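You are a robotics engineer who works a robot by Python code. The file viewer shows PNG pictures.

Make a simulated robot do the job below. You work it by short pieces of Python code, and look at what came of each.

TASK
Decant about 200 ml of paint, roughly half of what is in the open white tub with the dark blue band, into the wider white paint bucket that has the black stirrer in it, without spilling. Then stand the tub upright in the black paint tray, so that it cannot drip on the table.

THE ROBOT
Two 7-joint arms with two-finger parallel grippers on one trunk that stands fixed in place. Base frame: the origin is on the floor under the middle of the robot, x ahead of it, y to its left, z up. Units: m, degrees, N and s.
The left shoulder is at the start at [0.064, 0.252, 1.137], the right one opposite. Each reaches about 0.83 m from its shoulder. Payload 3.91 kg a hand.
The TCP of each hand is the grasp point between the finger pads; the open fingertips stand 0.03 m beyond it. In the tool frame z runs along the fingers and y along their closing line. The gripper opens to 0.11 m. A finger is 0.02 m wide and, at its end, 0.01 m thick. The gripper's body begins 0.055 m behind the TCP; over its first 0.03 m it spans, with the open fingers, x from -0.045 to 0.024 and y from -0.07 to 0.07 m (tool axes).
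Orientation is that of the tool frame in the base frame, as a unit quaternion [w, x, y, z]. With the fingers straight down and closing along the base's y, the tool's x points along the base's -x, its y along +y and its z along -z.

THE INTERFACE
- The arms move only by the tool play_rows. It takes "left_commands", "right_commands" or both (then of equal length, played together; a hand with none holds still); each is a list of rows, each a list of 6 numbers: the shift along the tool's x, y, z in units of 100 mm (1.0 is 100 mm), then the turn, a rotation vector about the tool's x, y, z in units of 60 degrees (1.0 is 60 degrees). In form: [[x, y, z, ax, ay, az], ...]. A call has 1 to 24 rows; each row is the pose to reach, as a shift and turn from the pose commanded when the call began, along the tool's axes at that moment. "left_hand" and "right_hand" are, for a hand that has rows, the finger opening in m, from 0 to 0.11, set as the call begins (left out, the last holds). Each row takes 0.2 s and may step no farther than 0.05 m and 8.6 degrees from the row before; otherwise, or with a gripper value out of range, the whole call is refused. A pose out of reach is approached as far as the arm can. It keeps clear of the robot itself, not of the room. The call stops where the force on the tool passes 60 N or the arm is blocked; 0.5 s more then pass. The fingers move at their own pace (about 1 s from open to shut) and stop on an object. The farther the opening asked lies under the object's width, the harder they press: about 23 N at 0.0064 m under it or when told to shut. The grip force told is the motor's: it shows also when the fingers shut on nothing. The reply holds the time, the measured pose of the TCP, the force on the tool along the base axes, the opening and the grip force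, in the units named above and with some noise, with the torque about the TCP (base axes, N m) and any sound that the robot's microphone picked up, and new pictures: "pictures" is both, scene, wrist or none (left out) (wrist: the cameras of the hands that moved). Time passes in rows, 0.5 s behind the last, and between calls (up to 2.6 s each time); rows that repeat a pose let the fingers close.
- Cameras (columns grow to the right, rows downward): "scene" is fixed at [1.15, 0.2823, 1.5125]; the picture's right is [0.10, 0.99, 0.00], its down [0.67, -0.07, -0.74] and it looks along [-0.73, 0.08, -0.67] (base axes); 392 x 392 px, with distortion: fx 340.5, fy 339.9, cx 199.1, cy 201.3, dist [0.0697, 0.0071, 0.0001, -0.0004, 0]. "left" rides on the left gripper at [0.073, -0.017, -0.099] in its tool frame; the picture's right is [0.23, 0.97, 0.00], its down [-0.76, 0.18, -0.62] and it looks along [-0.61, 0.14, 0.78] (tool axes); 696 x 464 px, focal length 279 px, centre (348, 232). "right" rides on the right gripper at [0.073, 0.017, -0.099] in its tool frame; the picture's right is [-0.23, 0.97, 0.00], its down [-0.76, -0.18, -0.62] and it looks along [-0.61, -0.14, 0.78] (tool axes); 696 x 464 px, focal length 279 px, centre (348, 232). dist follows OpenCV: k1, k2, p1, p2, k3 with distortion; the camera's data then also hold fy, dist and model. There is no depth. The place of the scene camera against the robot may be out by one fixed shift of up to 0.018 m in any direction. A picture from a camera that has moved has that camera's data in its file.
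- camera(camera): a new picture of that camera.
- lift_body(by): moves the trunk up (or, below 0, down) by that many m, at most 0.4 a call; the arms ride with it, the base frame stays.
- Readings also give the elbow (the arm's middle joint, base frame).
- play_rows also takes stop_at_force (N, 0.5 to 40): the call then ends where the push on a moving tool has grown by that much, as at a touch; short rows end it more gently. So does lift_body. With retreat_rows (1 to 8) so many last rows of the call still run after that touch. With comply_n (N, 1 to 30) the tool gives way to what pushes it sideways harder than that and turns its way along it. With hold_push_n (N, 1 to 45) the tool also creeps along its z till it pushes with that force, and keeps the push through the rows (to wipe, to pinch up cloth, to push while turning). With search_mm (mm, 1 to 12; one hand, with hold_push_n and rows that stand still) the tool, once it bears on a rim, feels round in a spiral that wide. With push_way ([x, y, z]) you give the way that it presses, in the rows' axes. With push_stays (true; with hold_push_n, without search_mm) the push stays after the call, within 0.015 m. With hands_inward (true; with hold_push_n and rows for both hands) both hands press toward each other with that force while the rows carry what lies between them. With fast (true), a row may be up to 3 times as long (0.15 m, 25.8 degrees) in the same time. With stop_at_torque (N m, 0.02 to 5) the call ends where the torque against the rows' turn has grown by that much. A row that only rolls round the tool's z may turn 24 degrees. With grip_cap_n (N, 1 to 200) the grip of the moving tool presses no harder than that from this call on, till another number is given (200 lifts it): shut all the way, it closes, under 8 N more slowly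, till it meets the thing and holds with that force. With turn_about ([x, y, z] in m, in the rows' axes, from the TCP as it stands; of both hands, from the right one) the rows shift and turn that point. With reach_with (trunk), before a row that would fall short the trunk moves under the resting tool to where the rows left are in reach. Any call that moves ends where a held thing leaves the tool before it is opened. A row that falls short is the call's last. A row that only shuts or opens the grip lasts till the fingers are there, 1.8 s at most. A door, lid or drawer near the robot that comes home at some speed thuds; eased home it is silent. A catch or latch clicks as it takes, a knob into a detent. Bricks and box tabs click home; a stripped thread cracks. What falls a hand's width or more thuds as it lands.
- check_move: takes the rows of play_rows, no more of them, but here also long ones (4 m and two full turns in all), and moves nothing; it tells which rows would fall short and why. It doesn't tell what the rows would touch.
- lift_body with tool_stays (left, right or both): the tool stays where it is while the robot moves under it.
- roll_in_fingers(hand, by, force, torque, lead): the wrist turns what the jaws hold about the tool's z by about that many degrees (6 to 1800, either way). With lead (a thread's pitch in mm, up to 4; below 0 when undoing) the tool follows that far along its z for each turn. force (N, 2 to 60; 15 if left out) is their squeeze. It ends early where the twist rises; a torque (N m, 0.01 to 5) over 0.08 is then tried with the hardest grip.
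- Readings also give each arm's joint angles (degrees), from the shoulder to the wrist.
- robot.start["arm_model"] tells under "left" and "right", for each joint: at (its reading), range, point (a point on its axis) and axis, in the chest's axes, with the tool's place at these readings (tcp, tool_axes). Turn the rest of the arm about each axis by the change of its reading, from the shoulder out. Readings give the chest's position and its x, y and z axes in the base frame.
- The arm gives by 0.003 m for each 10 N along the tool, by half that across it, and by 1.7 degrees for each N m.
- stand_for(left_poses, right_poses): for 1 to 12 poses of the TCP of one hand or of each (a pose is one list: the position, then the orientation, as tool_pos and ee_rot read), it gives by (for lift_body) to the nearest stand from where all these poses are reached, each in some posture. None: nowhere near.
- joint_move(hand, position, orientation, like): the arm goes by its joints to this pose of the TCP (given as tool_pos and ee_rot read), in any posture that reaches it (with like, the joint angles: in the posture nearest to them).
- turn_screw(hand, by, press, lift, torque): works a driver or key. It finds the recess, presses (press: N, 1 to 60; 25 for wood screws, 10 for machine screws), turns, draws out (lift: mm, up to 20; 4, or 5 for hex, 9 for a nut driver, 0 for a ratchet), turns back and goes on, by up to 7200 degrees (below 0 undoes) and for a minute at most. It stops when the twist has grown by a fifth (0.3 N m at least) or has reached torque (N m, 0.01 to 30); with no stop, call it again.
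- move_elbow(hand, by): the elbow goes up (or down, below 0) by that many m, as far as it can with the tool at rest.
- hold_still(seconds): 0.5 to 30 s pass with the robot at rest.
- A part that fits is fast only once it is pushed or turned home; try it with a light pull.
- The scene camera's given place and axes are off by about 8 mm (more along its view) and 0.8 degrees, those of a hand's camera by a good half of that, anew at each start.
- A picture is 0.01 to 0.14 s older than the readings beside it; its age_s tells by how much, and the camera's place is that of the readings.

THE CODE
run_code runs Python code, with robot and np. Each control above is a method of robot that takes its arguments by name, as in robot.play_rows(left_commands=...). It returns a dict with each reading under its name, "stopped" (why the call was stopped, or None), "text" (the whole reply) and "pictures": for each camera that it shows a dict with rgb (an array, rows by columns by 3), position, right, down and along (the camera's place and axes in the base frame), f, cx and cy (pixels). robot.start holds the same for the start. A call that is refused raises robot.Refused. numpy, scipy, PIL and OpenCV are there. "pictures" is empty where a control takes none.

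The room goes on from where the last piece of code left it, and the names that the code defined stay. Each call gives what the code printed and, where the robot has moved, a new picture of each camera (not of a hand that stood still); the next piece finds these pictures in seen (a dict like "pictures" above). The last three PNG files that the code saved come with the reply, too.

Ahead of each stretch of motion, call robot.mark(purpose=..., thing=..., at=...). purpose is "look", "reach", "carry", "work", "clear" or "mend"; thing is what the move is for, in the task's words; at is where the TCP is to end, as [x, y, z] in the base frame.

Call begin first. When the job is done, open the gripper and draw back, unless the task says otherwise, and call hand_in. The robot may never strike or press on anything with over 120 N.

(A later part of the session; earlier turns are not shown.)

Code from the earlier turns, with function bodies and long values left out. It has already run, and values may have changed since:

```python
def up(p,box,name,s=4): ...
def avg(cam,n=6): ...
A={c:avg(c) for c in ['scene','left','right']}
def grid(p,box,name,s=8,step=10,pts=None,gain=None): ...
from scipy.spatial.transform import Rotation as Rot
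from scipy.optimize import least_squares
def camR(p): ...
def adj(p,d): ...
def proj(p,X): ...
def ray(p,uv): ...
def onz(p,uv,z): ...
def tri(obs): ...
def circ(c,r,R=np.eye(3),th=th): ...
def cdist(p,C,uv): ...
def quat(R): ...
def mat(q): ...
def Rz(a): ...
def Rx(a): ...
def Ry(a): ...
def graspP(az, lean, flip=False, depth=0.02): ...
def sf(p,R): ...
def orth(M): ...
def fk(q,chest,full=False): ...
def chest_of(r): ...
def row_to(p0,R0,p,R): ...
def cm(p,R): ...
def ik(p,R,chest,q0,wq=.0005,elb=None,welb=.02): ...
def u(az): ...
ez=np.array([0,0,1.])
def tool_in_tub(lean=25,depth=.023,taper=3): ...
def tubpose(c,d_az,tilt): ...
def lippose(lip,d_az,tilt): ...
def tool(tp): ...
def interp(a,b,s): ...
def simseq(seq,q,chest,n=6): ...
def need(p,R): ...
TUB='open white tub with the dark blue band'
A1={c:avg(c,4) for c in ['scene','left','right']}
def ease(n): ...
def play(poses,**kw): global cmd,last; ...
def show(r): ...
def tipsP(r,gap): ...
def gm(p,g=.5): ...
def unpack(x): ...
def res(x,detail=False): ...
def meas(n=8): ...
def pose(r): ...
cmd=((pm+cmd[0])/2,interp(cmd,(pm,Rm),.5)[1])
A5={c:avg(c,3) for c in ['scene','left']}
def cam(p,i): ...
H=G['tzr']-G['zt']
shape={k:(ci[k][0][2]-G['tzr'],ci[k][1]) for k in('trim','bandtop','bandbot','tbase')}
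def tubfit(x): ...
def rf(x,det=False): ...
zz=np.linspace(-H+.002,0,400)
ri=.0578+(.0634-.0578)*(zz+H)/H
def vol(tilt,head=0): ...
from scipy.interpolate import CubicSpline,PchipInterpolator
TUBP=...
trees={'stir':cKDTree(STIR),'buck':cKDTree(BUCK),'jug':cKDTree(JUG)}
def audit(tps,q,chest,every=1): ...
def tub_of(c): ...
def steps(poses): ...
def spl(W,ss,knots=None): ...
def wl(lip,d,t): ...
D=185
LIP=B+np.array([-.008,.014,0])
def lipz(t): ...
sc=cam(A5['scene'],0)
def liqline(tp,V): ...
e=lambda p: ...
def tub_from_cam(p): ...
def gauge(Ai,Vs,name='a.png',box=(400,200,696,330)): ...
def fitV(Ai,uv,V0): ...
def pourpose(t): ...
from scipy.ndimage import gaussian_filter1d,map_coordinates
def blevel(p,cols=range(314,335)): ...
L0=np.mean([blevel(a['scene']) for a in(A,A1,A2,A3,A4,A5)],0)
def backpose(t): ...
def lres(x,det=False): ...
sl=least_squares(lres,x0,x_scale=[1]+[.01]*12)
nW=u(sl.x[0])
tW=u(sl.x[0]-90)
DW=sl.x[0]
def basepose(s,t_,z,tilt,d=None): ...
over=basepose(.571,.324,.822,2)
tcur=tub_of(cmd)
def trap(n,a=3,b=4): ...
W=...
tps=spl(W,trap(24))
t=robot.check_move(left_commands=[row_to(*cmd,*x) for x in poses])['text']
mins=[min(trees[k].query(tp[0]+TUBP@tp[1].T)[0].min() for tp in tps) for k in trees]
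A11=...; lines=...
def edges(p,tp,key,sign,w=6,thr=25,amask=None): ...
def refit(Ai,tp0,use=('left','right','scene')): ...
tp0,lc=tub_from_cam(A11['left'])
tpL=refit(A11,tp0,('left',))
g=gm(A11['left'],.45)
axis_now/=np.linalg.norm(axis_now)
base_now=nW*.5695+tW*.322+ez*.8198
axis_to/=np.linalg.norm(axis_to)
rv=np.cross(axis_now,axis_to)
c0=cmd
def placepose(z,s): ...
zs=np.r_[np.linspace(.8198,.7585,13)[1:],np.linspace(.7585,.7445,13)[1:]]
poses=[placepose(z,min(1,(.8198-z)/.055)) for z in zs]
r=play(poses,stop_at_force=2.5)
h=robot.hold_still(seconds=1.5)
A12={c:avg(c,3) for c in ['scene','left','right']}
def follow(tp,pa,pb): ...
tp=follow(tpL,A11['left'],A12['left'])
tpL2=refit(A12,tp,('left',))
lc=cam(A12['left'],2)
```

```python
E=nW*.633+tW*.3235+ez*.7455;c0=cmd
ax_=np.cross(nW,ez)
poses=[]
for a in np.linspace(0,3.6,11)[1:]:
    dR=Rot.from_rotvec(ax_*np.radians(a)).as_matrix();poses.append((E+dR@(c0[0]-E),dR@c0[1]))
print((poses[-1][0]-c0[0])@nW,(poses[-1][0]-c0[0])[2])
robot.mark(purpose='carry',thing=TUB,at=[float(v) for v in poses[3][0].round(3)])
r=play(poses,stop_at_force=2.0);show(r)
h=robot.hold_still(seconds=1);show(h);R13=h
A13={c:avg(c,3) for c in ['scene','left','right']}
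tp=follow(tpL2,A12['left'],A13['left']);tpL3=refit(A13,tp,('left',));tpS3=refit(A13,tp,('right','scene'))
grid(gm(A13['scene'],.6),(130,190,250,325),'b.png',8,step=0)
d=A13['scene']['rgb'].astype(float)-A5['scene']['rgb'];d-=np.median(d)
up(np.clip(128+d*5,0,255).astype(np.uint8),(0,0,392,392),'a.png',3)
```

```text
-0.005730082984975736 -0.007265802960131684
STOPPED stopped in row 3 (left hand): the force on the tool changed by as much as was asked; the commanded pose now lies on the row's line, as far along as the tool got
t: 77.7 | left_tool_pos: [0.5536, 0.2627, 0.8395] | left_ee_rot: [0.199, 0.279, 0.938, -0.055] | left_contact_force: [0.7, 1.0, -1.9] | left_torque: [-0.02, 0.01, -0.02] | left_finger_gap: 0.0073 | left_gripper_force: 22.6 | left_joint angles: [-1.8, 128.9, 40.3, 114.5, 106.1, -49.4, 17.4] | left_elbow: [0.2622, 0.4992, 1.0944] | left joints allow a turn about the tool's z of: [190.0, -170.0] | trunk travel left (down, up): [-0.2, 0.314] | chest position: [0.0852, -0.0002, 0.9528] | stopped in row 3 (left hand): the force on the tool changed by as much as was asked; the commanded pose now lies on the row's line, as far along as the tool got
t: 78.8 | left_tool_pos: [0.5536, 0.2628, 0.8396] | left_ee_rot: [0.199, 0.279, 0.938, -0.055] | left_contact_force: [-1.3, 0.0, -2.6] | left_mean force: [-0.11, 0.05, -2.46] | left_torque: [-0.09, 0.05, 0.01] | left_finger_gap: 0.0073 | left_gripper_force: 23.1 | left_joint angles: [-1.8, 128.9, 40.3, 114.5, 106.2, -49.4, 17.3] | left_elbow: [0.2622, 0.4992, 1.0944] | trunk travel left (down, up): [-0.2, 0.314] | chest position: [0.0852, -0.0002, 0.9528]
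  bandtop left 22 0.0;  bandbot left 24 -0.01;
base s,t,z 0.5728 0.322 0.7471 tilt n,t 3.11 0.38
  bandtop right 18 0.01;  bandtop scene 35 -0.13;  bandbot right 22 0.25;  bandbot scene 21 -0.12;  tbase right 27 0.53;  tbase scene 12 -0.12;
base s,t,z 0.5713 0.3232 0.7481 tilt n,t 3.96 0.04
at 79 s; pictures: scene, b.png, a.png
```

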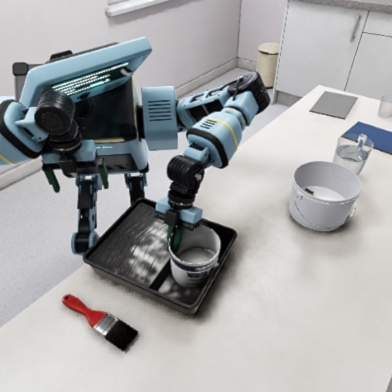

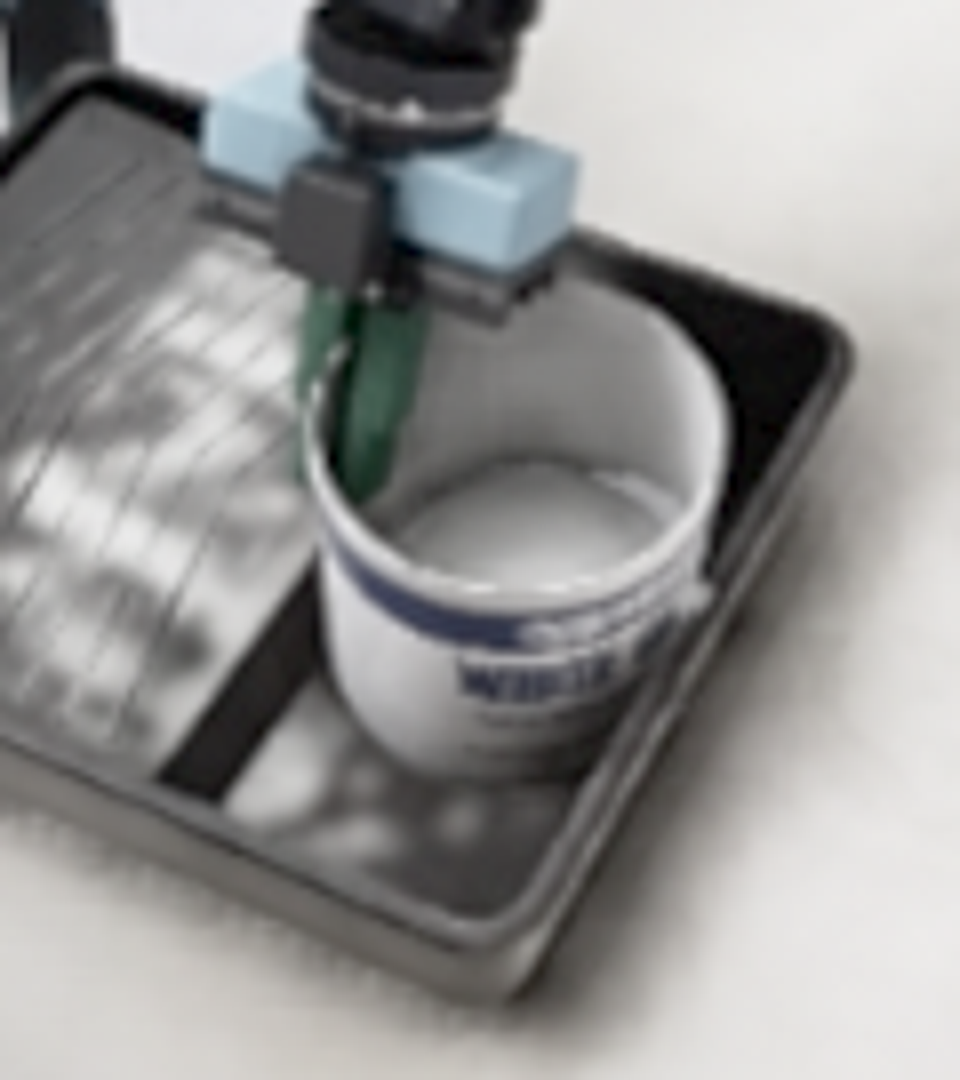

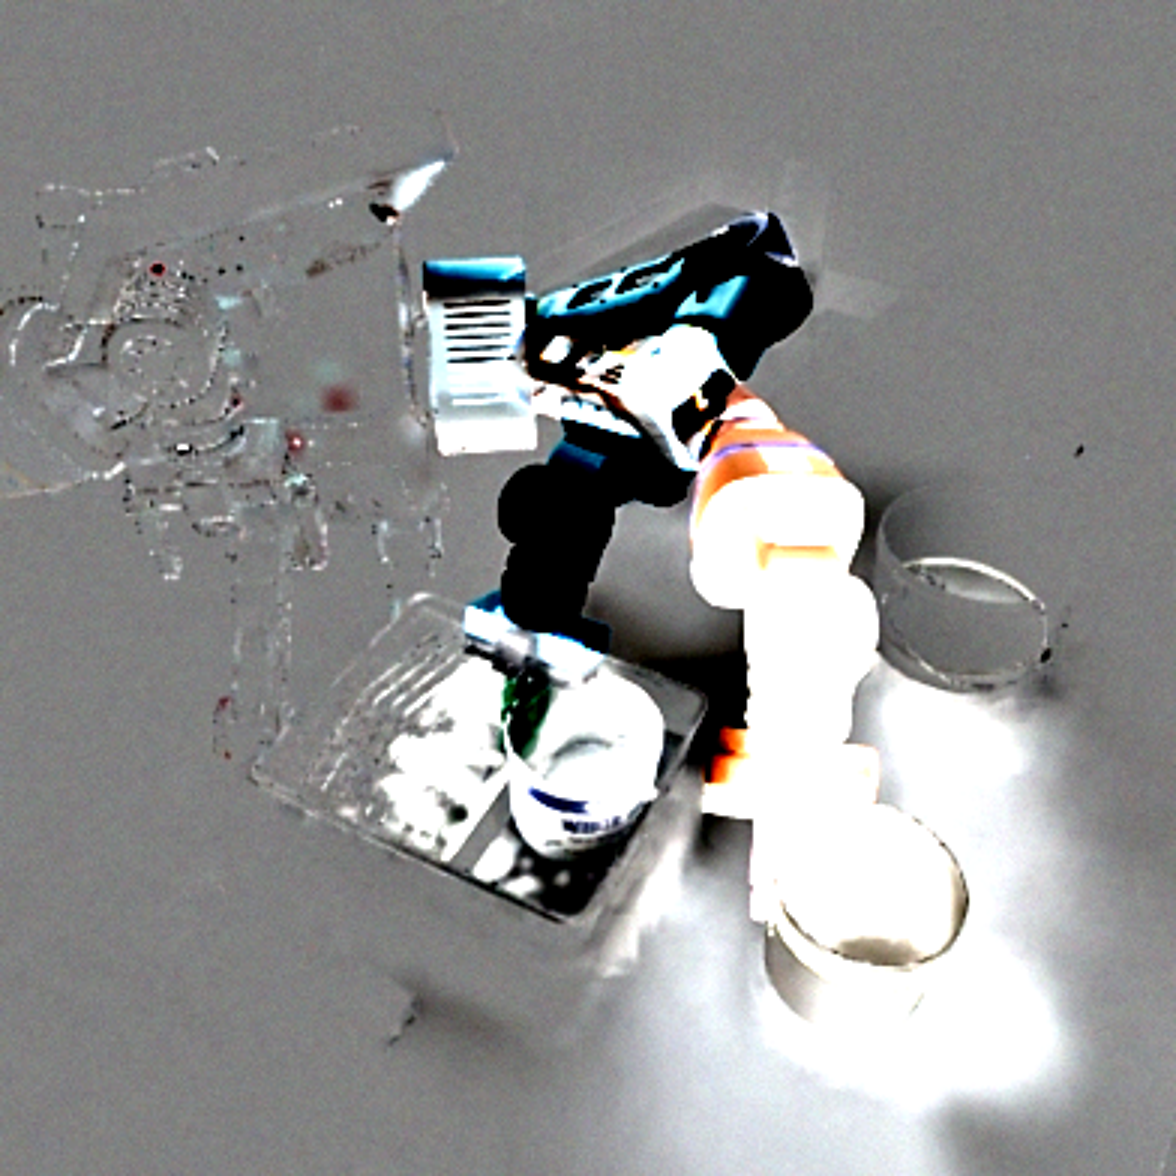

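```python
S13=avg('scene',12)
print(proj(sc,np.array([nW*.641+tW*.323+ez*.809,nW*.645+tW*.323+ez*.86,nW*.65+tW*.323+ez*.804,nW*.645+tW*.323+ez*.742])))
box=(195,235,245,305)
a=np.hstack([gm(p,.7)[box[1]:box[3],box[0]:box[2]] for p in(A['scene'],A11['scene'],A12['scene'],S13)]);up(a,(0,0,200,70),'a.png',8)
d=S13['rgb'].astype(float)-A1['scene']['rgb'];d-=np.median(d)
up(np.clip(128+d*5,0,255).astype(np.uint8),(180,140,392,340),'b.png',6)
grid(S13,(180,140,392,340),'c.png',6,step=0,gain=(130,250))
```

```text
[[216.09154422 264.16459749]
 [218.0886225  251.90986196]
 [219.2412888  266.63912294]
 [216.82998379 280.16705803]]
at 79 s; pictures: a.png, b.png, c.png
```

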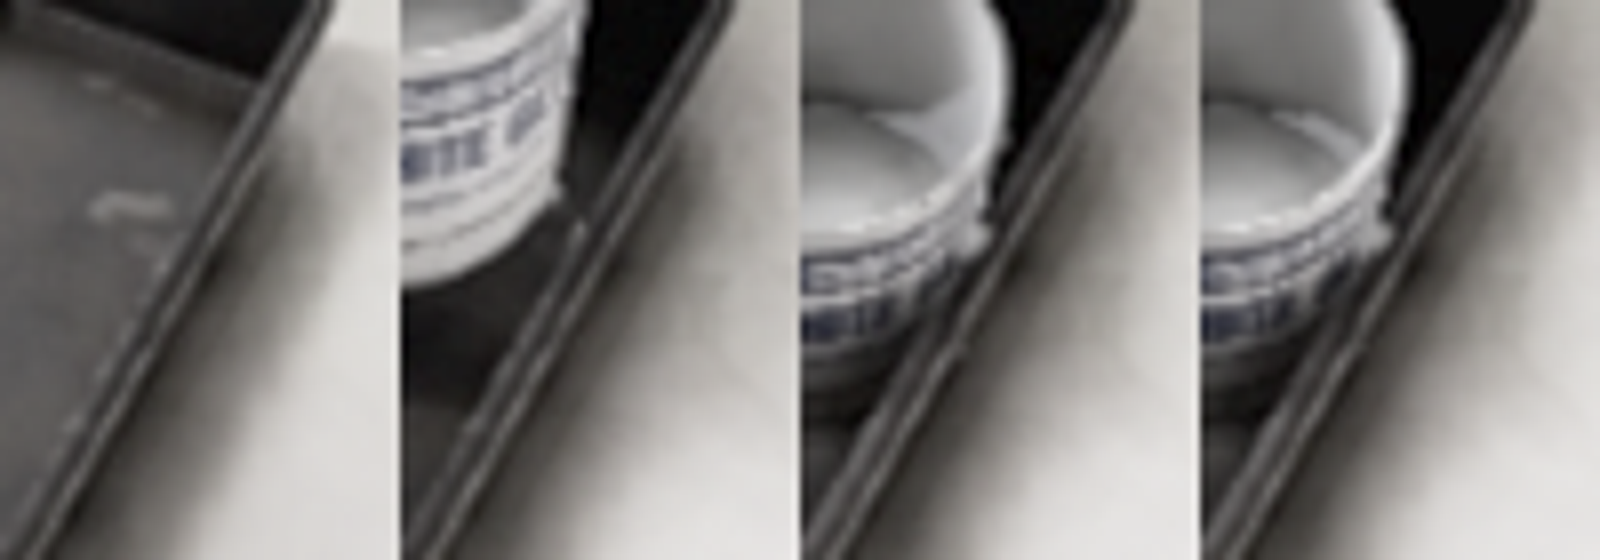

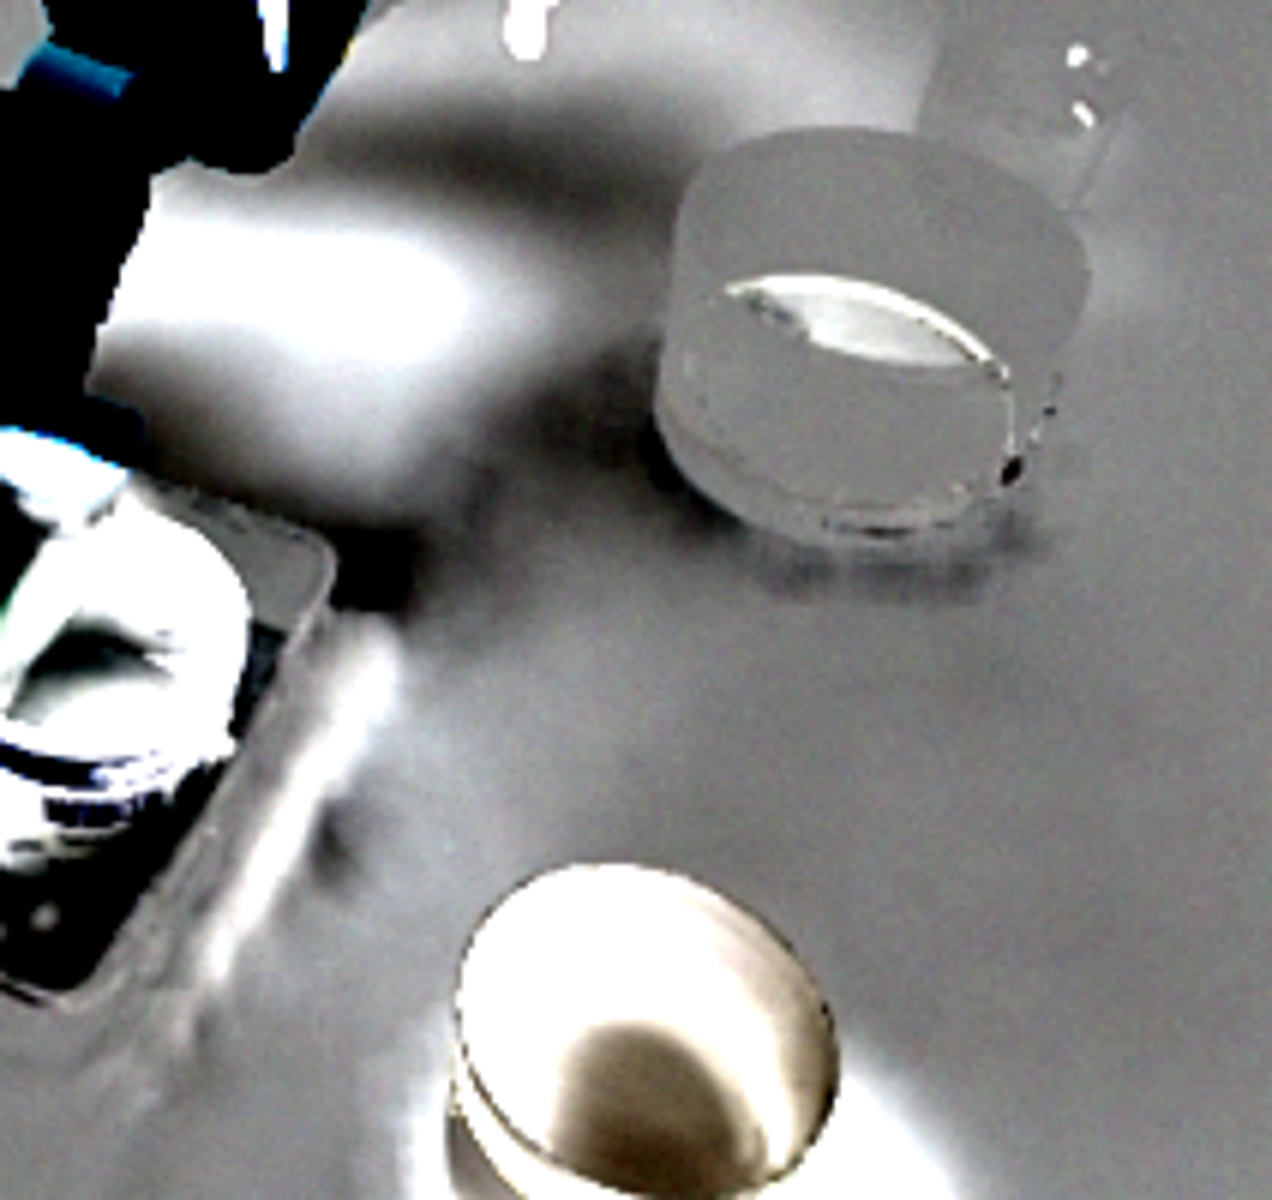

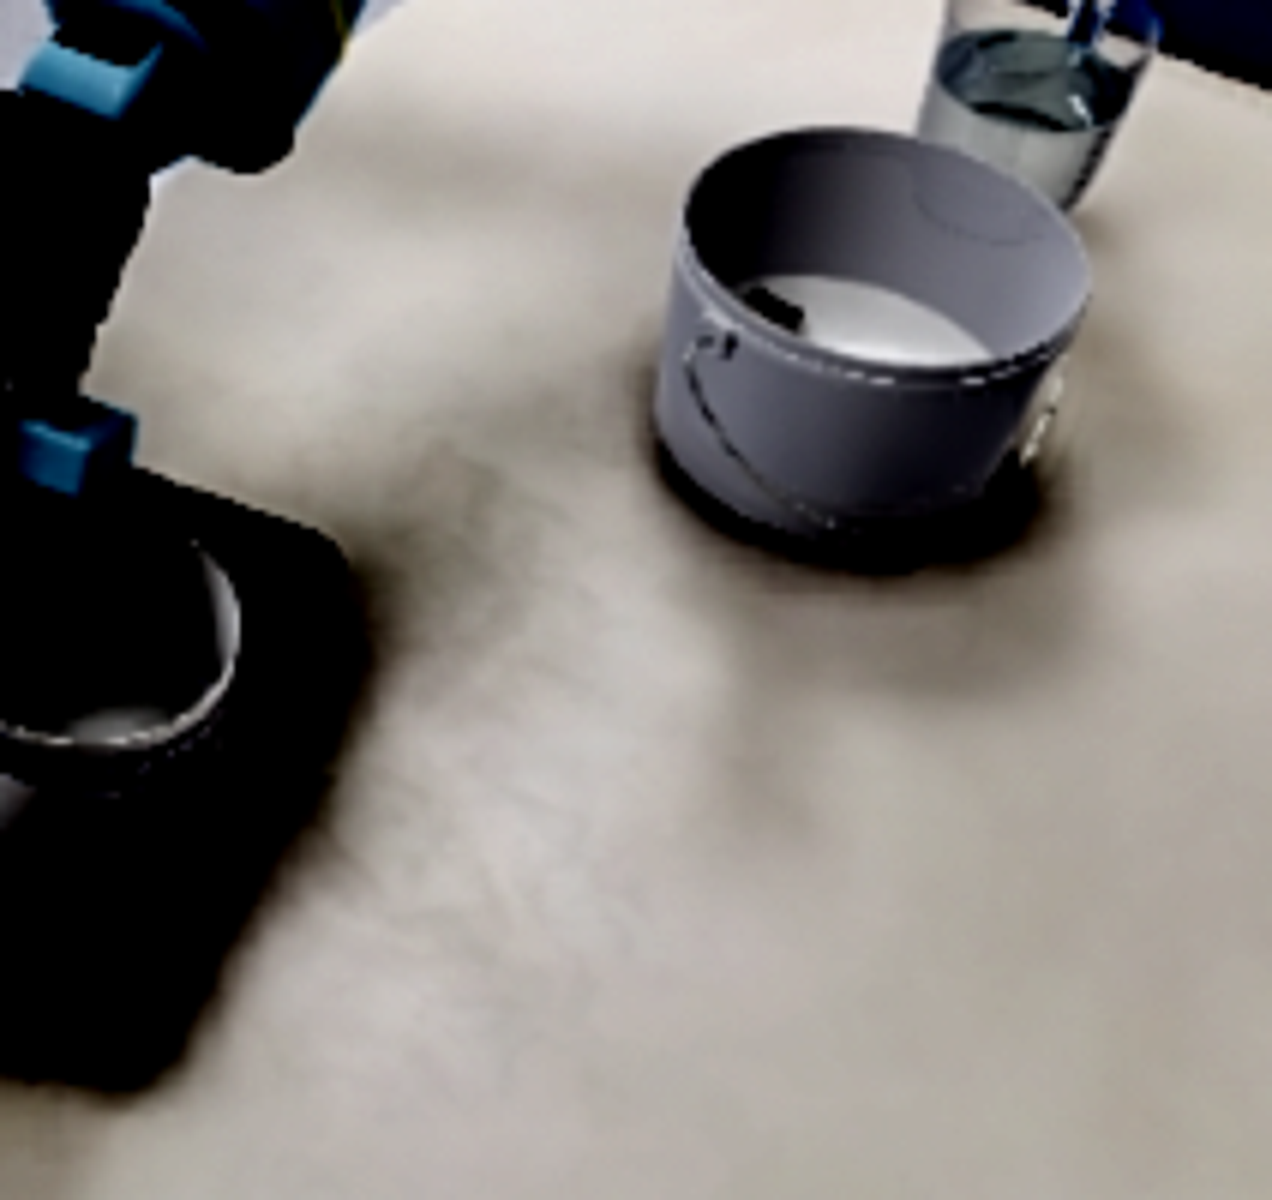

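```python
c0=cmd;poses=[]
for s in (.33,.67,1,1,1,1):
    dR=Rot.from_rotvec(ax_*np.radians(.7*s)).as_matrix();poses.append((E+dR@(c0[0]-E)+nW*.0008*s-ez*.0015*s,dR@c0[1]))
robot.mark(purpose='carry',thing=TUB,at=[float(v) for v in poses[-1][0].round(3)])
r=play(poses);show(r);R14=r
A14={c:avg(c,3) for c in ['scene','left','right']}
tp=follow(tpL3,A13['left'],A14['left']);tpL4=refit(A14,tp,('left',));tpS4=refit(A14,tp,('right','scene'))
```

```text
t: 80.6 | left_tool_pos: [0.5533, 0.2634, 0.8376] | left_ee_rot: [0.201, 0.28, 0.937, -0.048] | left_contact_force: [-0.8, -0.3, -0.7] | left_mean force: [-0.69, -0.93, -0.34] | left_torque: [0.01, -0.05, -0.04] | left_finger_gap: 0.0073 | left_gripper_force: 22.4 | left_joint angles: [-1.6, 129.2, 39.8, 115.0, 104.8, -49.0, 18.3] | left_elbow: [0.265, 0.4992, 1.0995] | left joints allow a turn about the tool's z of: [190.0, -170.0] | trunk travel left (down, up): [-0.2, 0.314] | chest position: [0.0851, -0.0004, 0.9528]
  bandtop left 22 0.0;  bandbot left 23 0.01;
base s,t,z 0.576 0.3234 0.7464 tilt n,t 2.03 0.47
  bandtop right 18 0.02;  bandtop scene 35 -0.03;  bandbot right 18 0.02;  bandbot scene 22 0.09;  tbase right 27 -0.1;  tbase scene 13 0.23;
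base s,t,z 0.5728 0.3244 0.7473 tilt n,t 2.49 -0.08
at 81 s; pictures: scene
```

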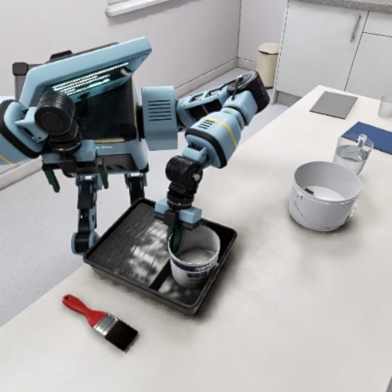

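```python
c0=cmd;zt_=c0[1][:,2]
P1=c0[0]-zt_*.075+ez*.012;P2=c0[0]+np.array([-.085,.05,.17])
f=PchipInterpolator([0,.45,1],np.array([c0[0],P1,P2]))
poses=[c0]*3+[(f(s),c0[1]) for s in ease(10)];steps(poses)
print(robot.check_move(left_commands=[row_to(*cmd,*x) for x in poses])['text'])
robot.mark(purpose='clear',thing=TUB,at=[float(v) for v in P2.round(3)])
r=play(poses,left_hand=.09);show(r)
A15={c:avg(c,4) for c in ['scene','left','right']}
tpF=refit(A15,tpS4,('right','scene'))
grid(gm(A15['scene'],.7),(70,185,250,335),'a.png',7,step=0)
grid(gm(A15['left'],.7),(300,0,696,300),'b.png',3,step=0)
```

```text
max step 0.0273 0.0
every row is in reach
t: 85.3 | left_tool_pos: [0.4688, 0.3128, 1.0072] | left_ee_rot: [0.202, 0.279, 0.938, -0.05] | left_contact_force: [-0.2, -0.9, 1.1] | left_torque: [0.02, 0.02, -0.02] | left_finger_gap: 0.0902 | left_gripper_force: 0.1 | left_joint angles: [23.5, 117.7, 45.4, 114.3, 121.2, -77.9, 9.7] | left_elbow: [0.169, 0.5349, 1.1026] | left joints allow a turn about the tool's z of: [180.0, -190.0] | trunk travel left (down, up): [-0.2, 0.314] | chest position: [0.0851, -0.0003, 0.9528]
  bandtop right 29 -0.09;  bandtop scene 34 0.12;  bandbot right 30 0.03;  bandbot scene 23 0.26;  tbase right 27 -0.17;  tbase scene 11 0.32;
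base s,t,z 0.5727 0.325 0.7485 tilt n,t 1.51 0.41
at 85 s; pictures: scene, left, a.png, b.png
```

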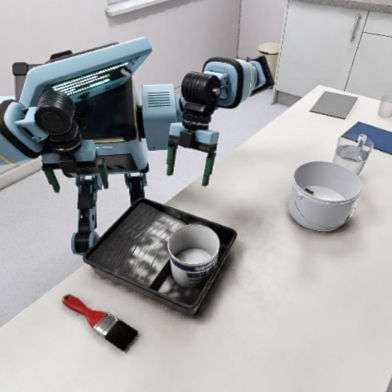

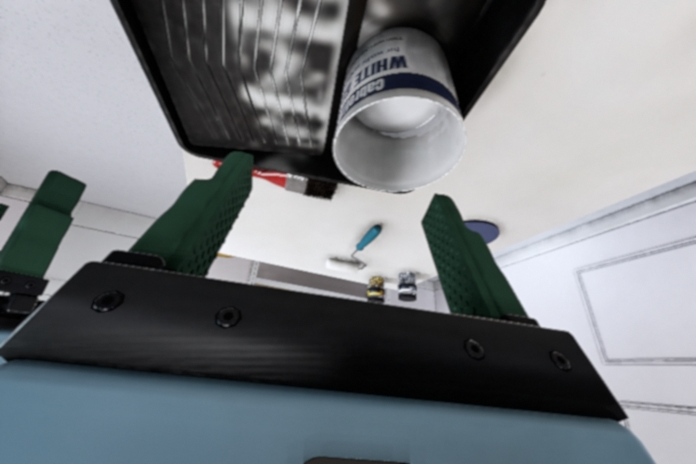

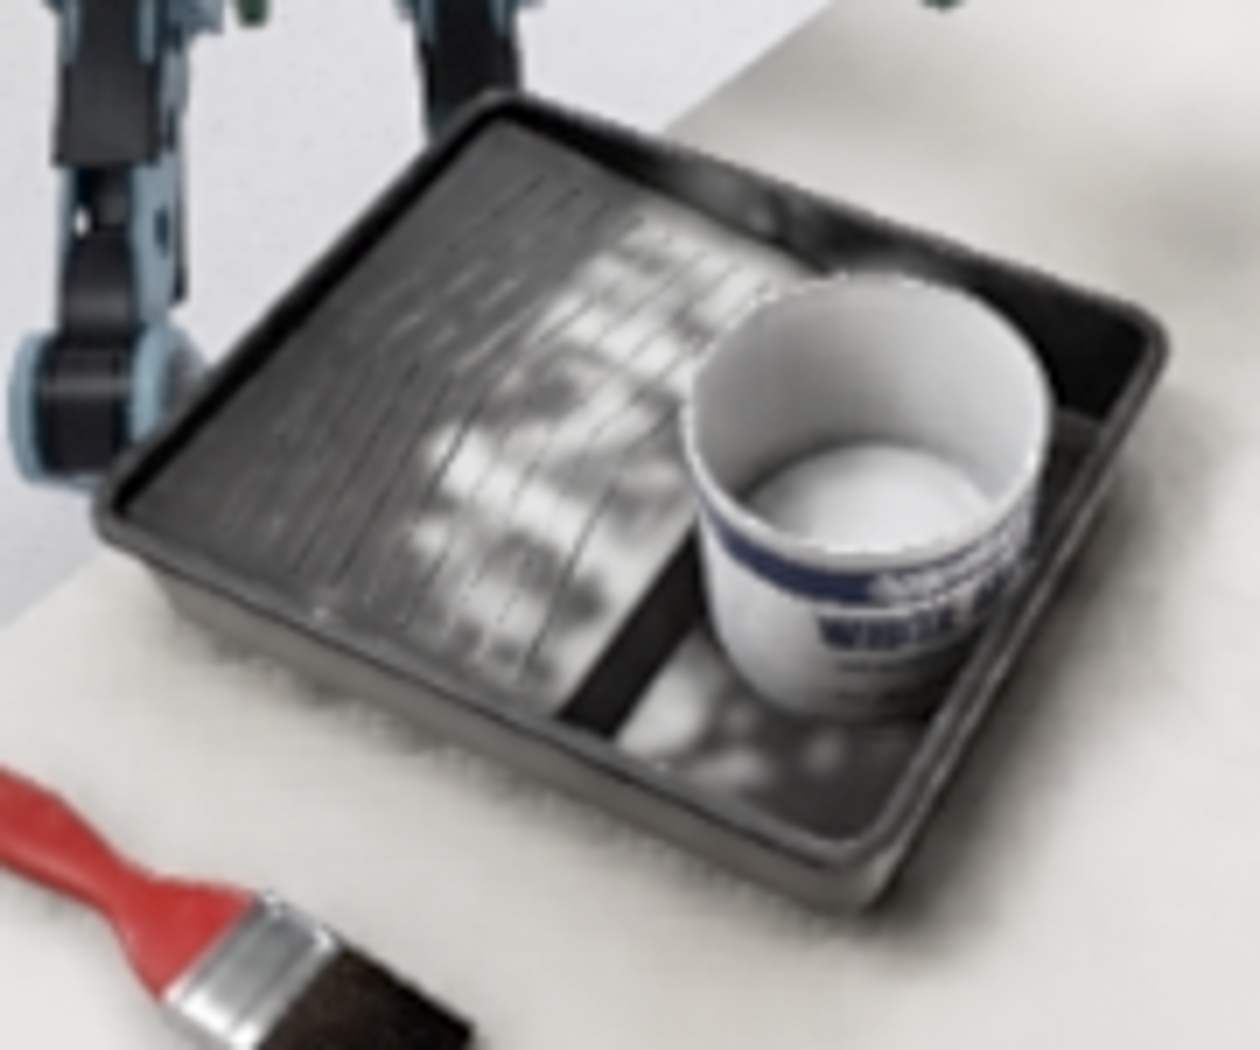

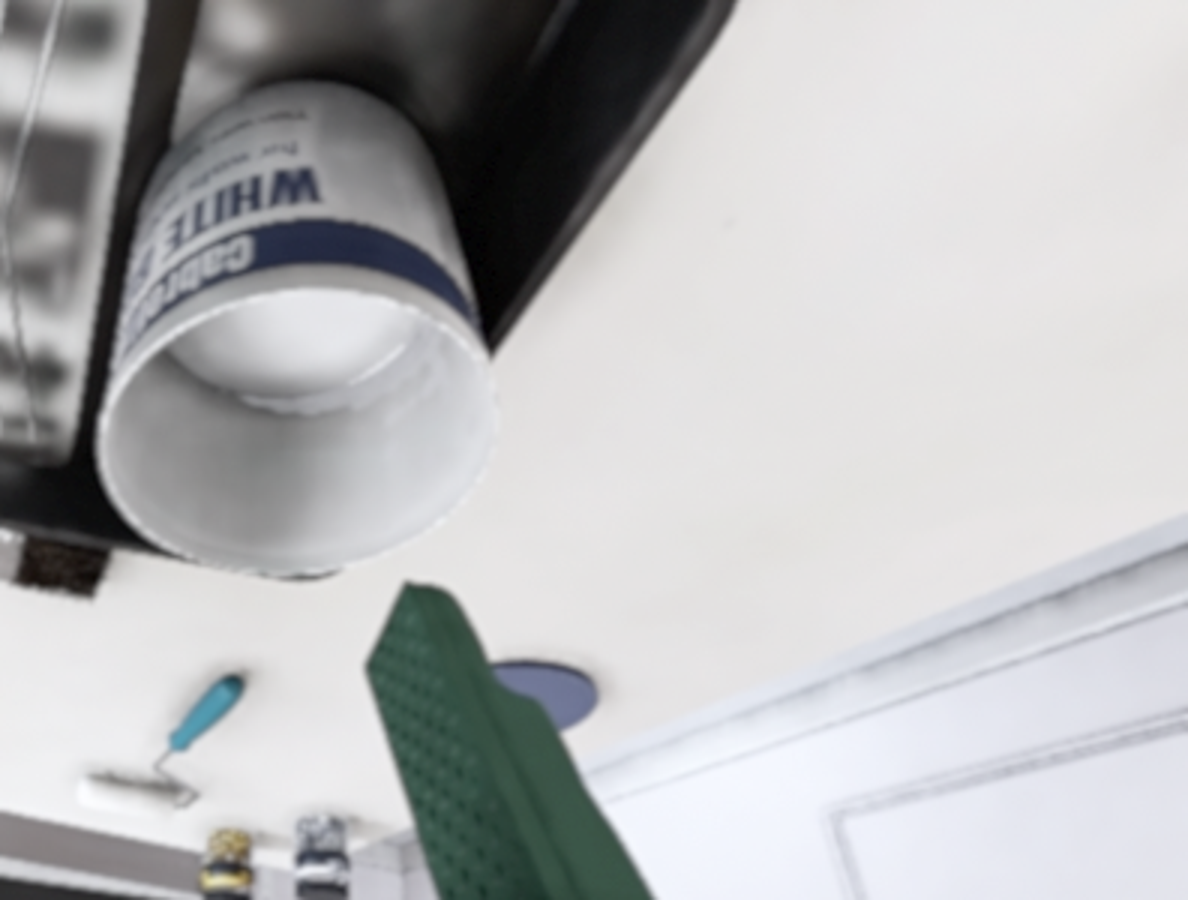

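```python
F={c:avg(c,8) for c in ['scene','left']}
d=blevel(F['scene'])-L0;print('bucket rise ml',round(np.median(d)*np.pi*.0882**2*1e6))
lc=cam(F['left'],2);tpF2=refit({'left':F['left']},tpF,('left',))
def lev(tp,V_):
    z=zz[np.searchsorted(np.cumsum(np.pi*ri**2*(zz[1]-zz[0]))*1e6,V_)];return circ(tp[0]+tp[1][:,2]*z,np.interp(z,zz,ri))[::5]
grid(F['left'],(330,70,470,195),'a.png',8,step=0,gain=(100,255),pts=[((255,0,0),proj(lc,lev(tpF2,210))),((0,0,255),proj(lc,lev(tpF2,427)))])
grid(F['left'],(470,0,696,220),'b.png',5,step=0,gain=(195,245))
print(onz(lc,(542,74),.742).round(3))
up(np.hstack([A['scene']['rgb'],F['scene']['rgb']]),(0,0,784,392),'c.png',2)
```

```text
bucket rise ml 183
  bandtop left 30 -0.24;  bandbot left 29 0.45;  tbase left 11 -0.09;
base s,t,z 0.5747 0.3235 0.7458 tilt n,t 1.47 -0.08
[[0.63  0.471 0.742]]
at 85 s; pictures: a.png, b.png, c.png
```

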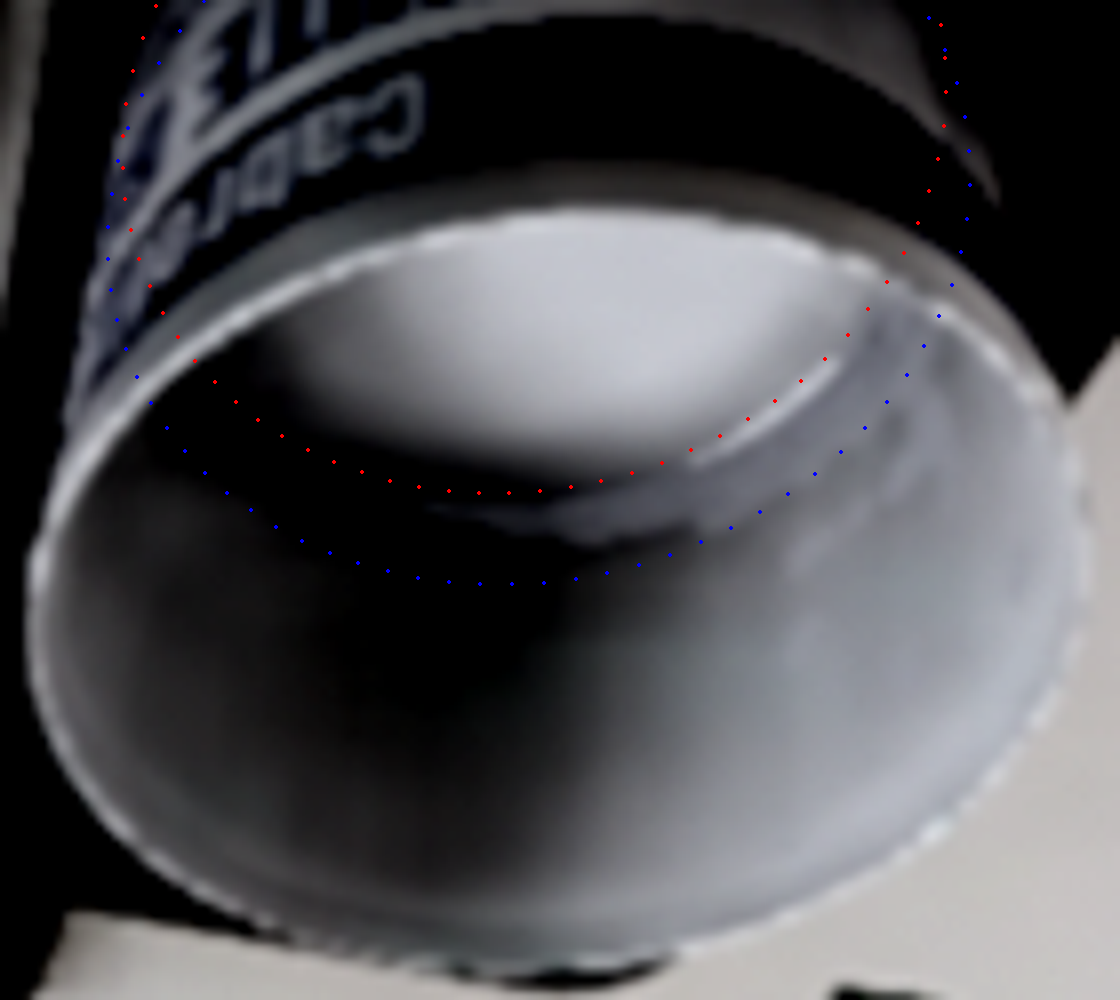

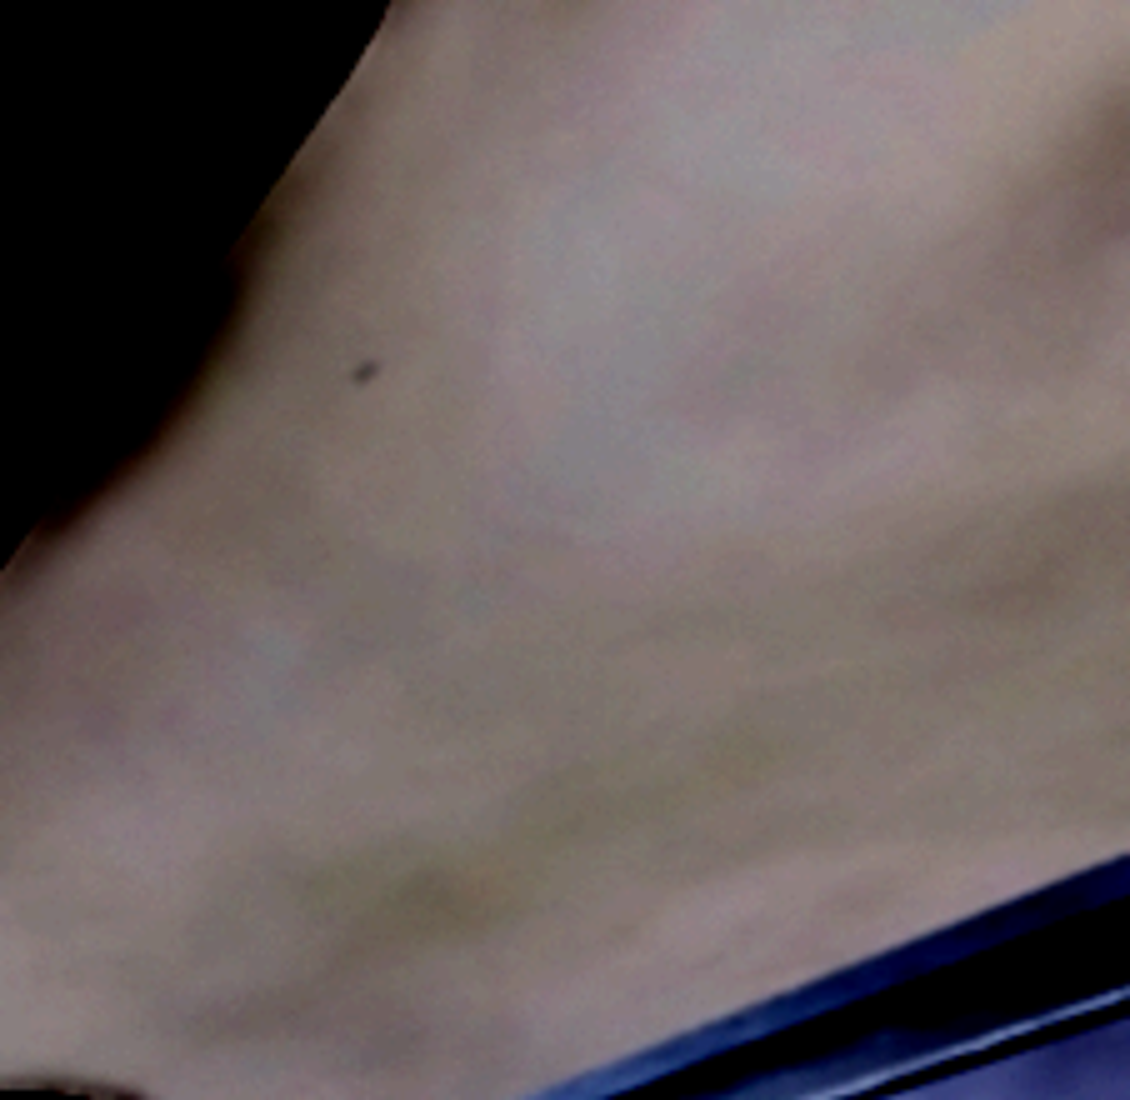

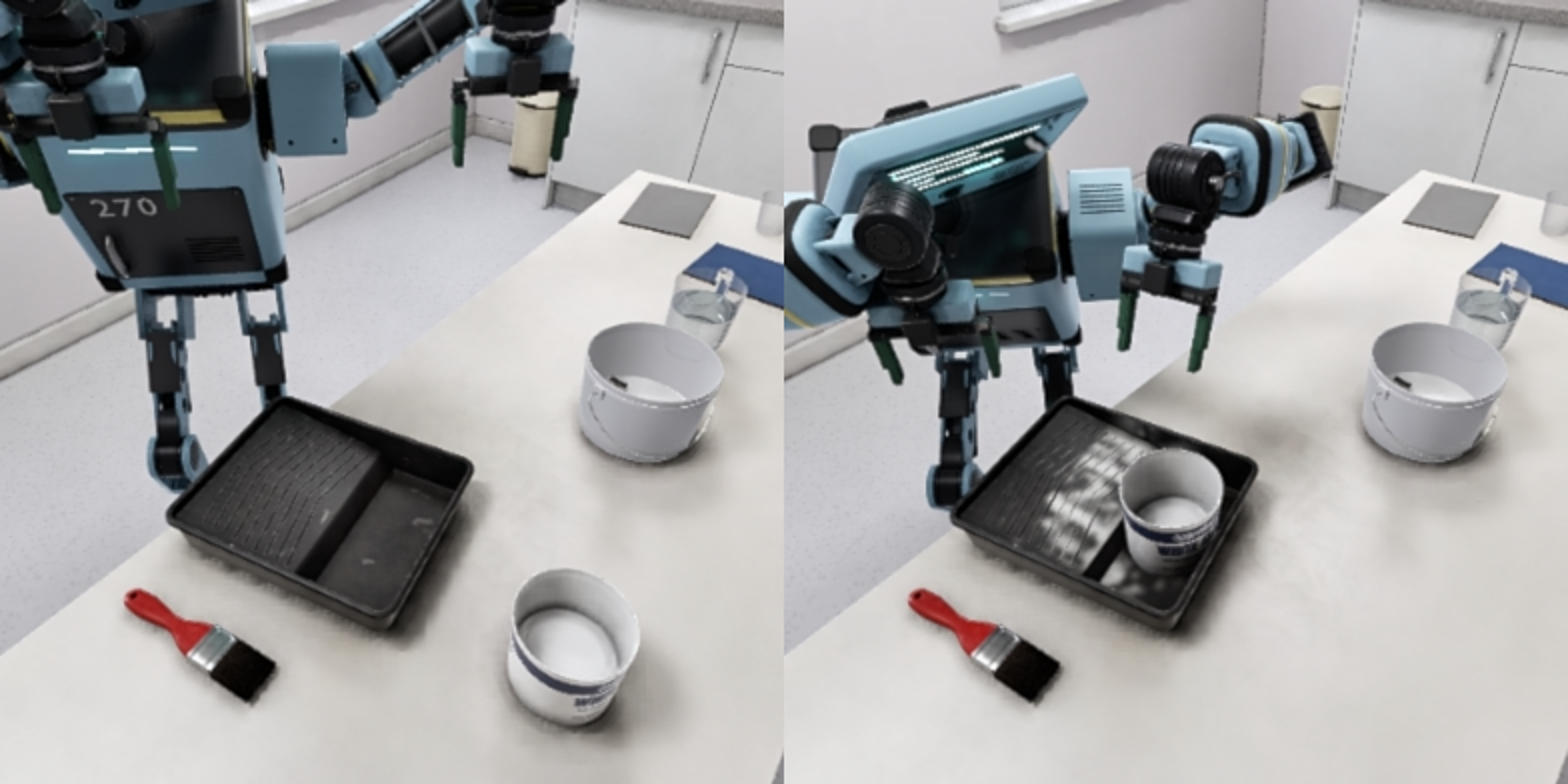

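Request:
hand_in()

```text
Handed in.
```

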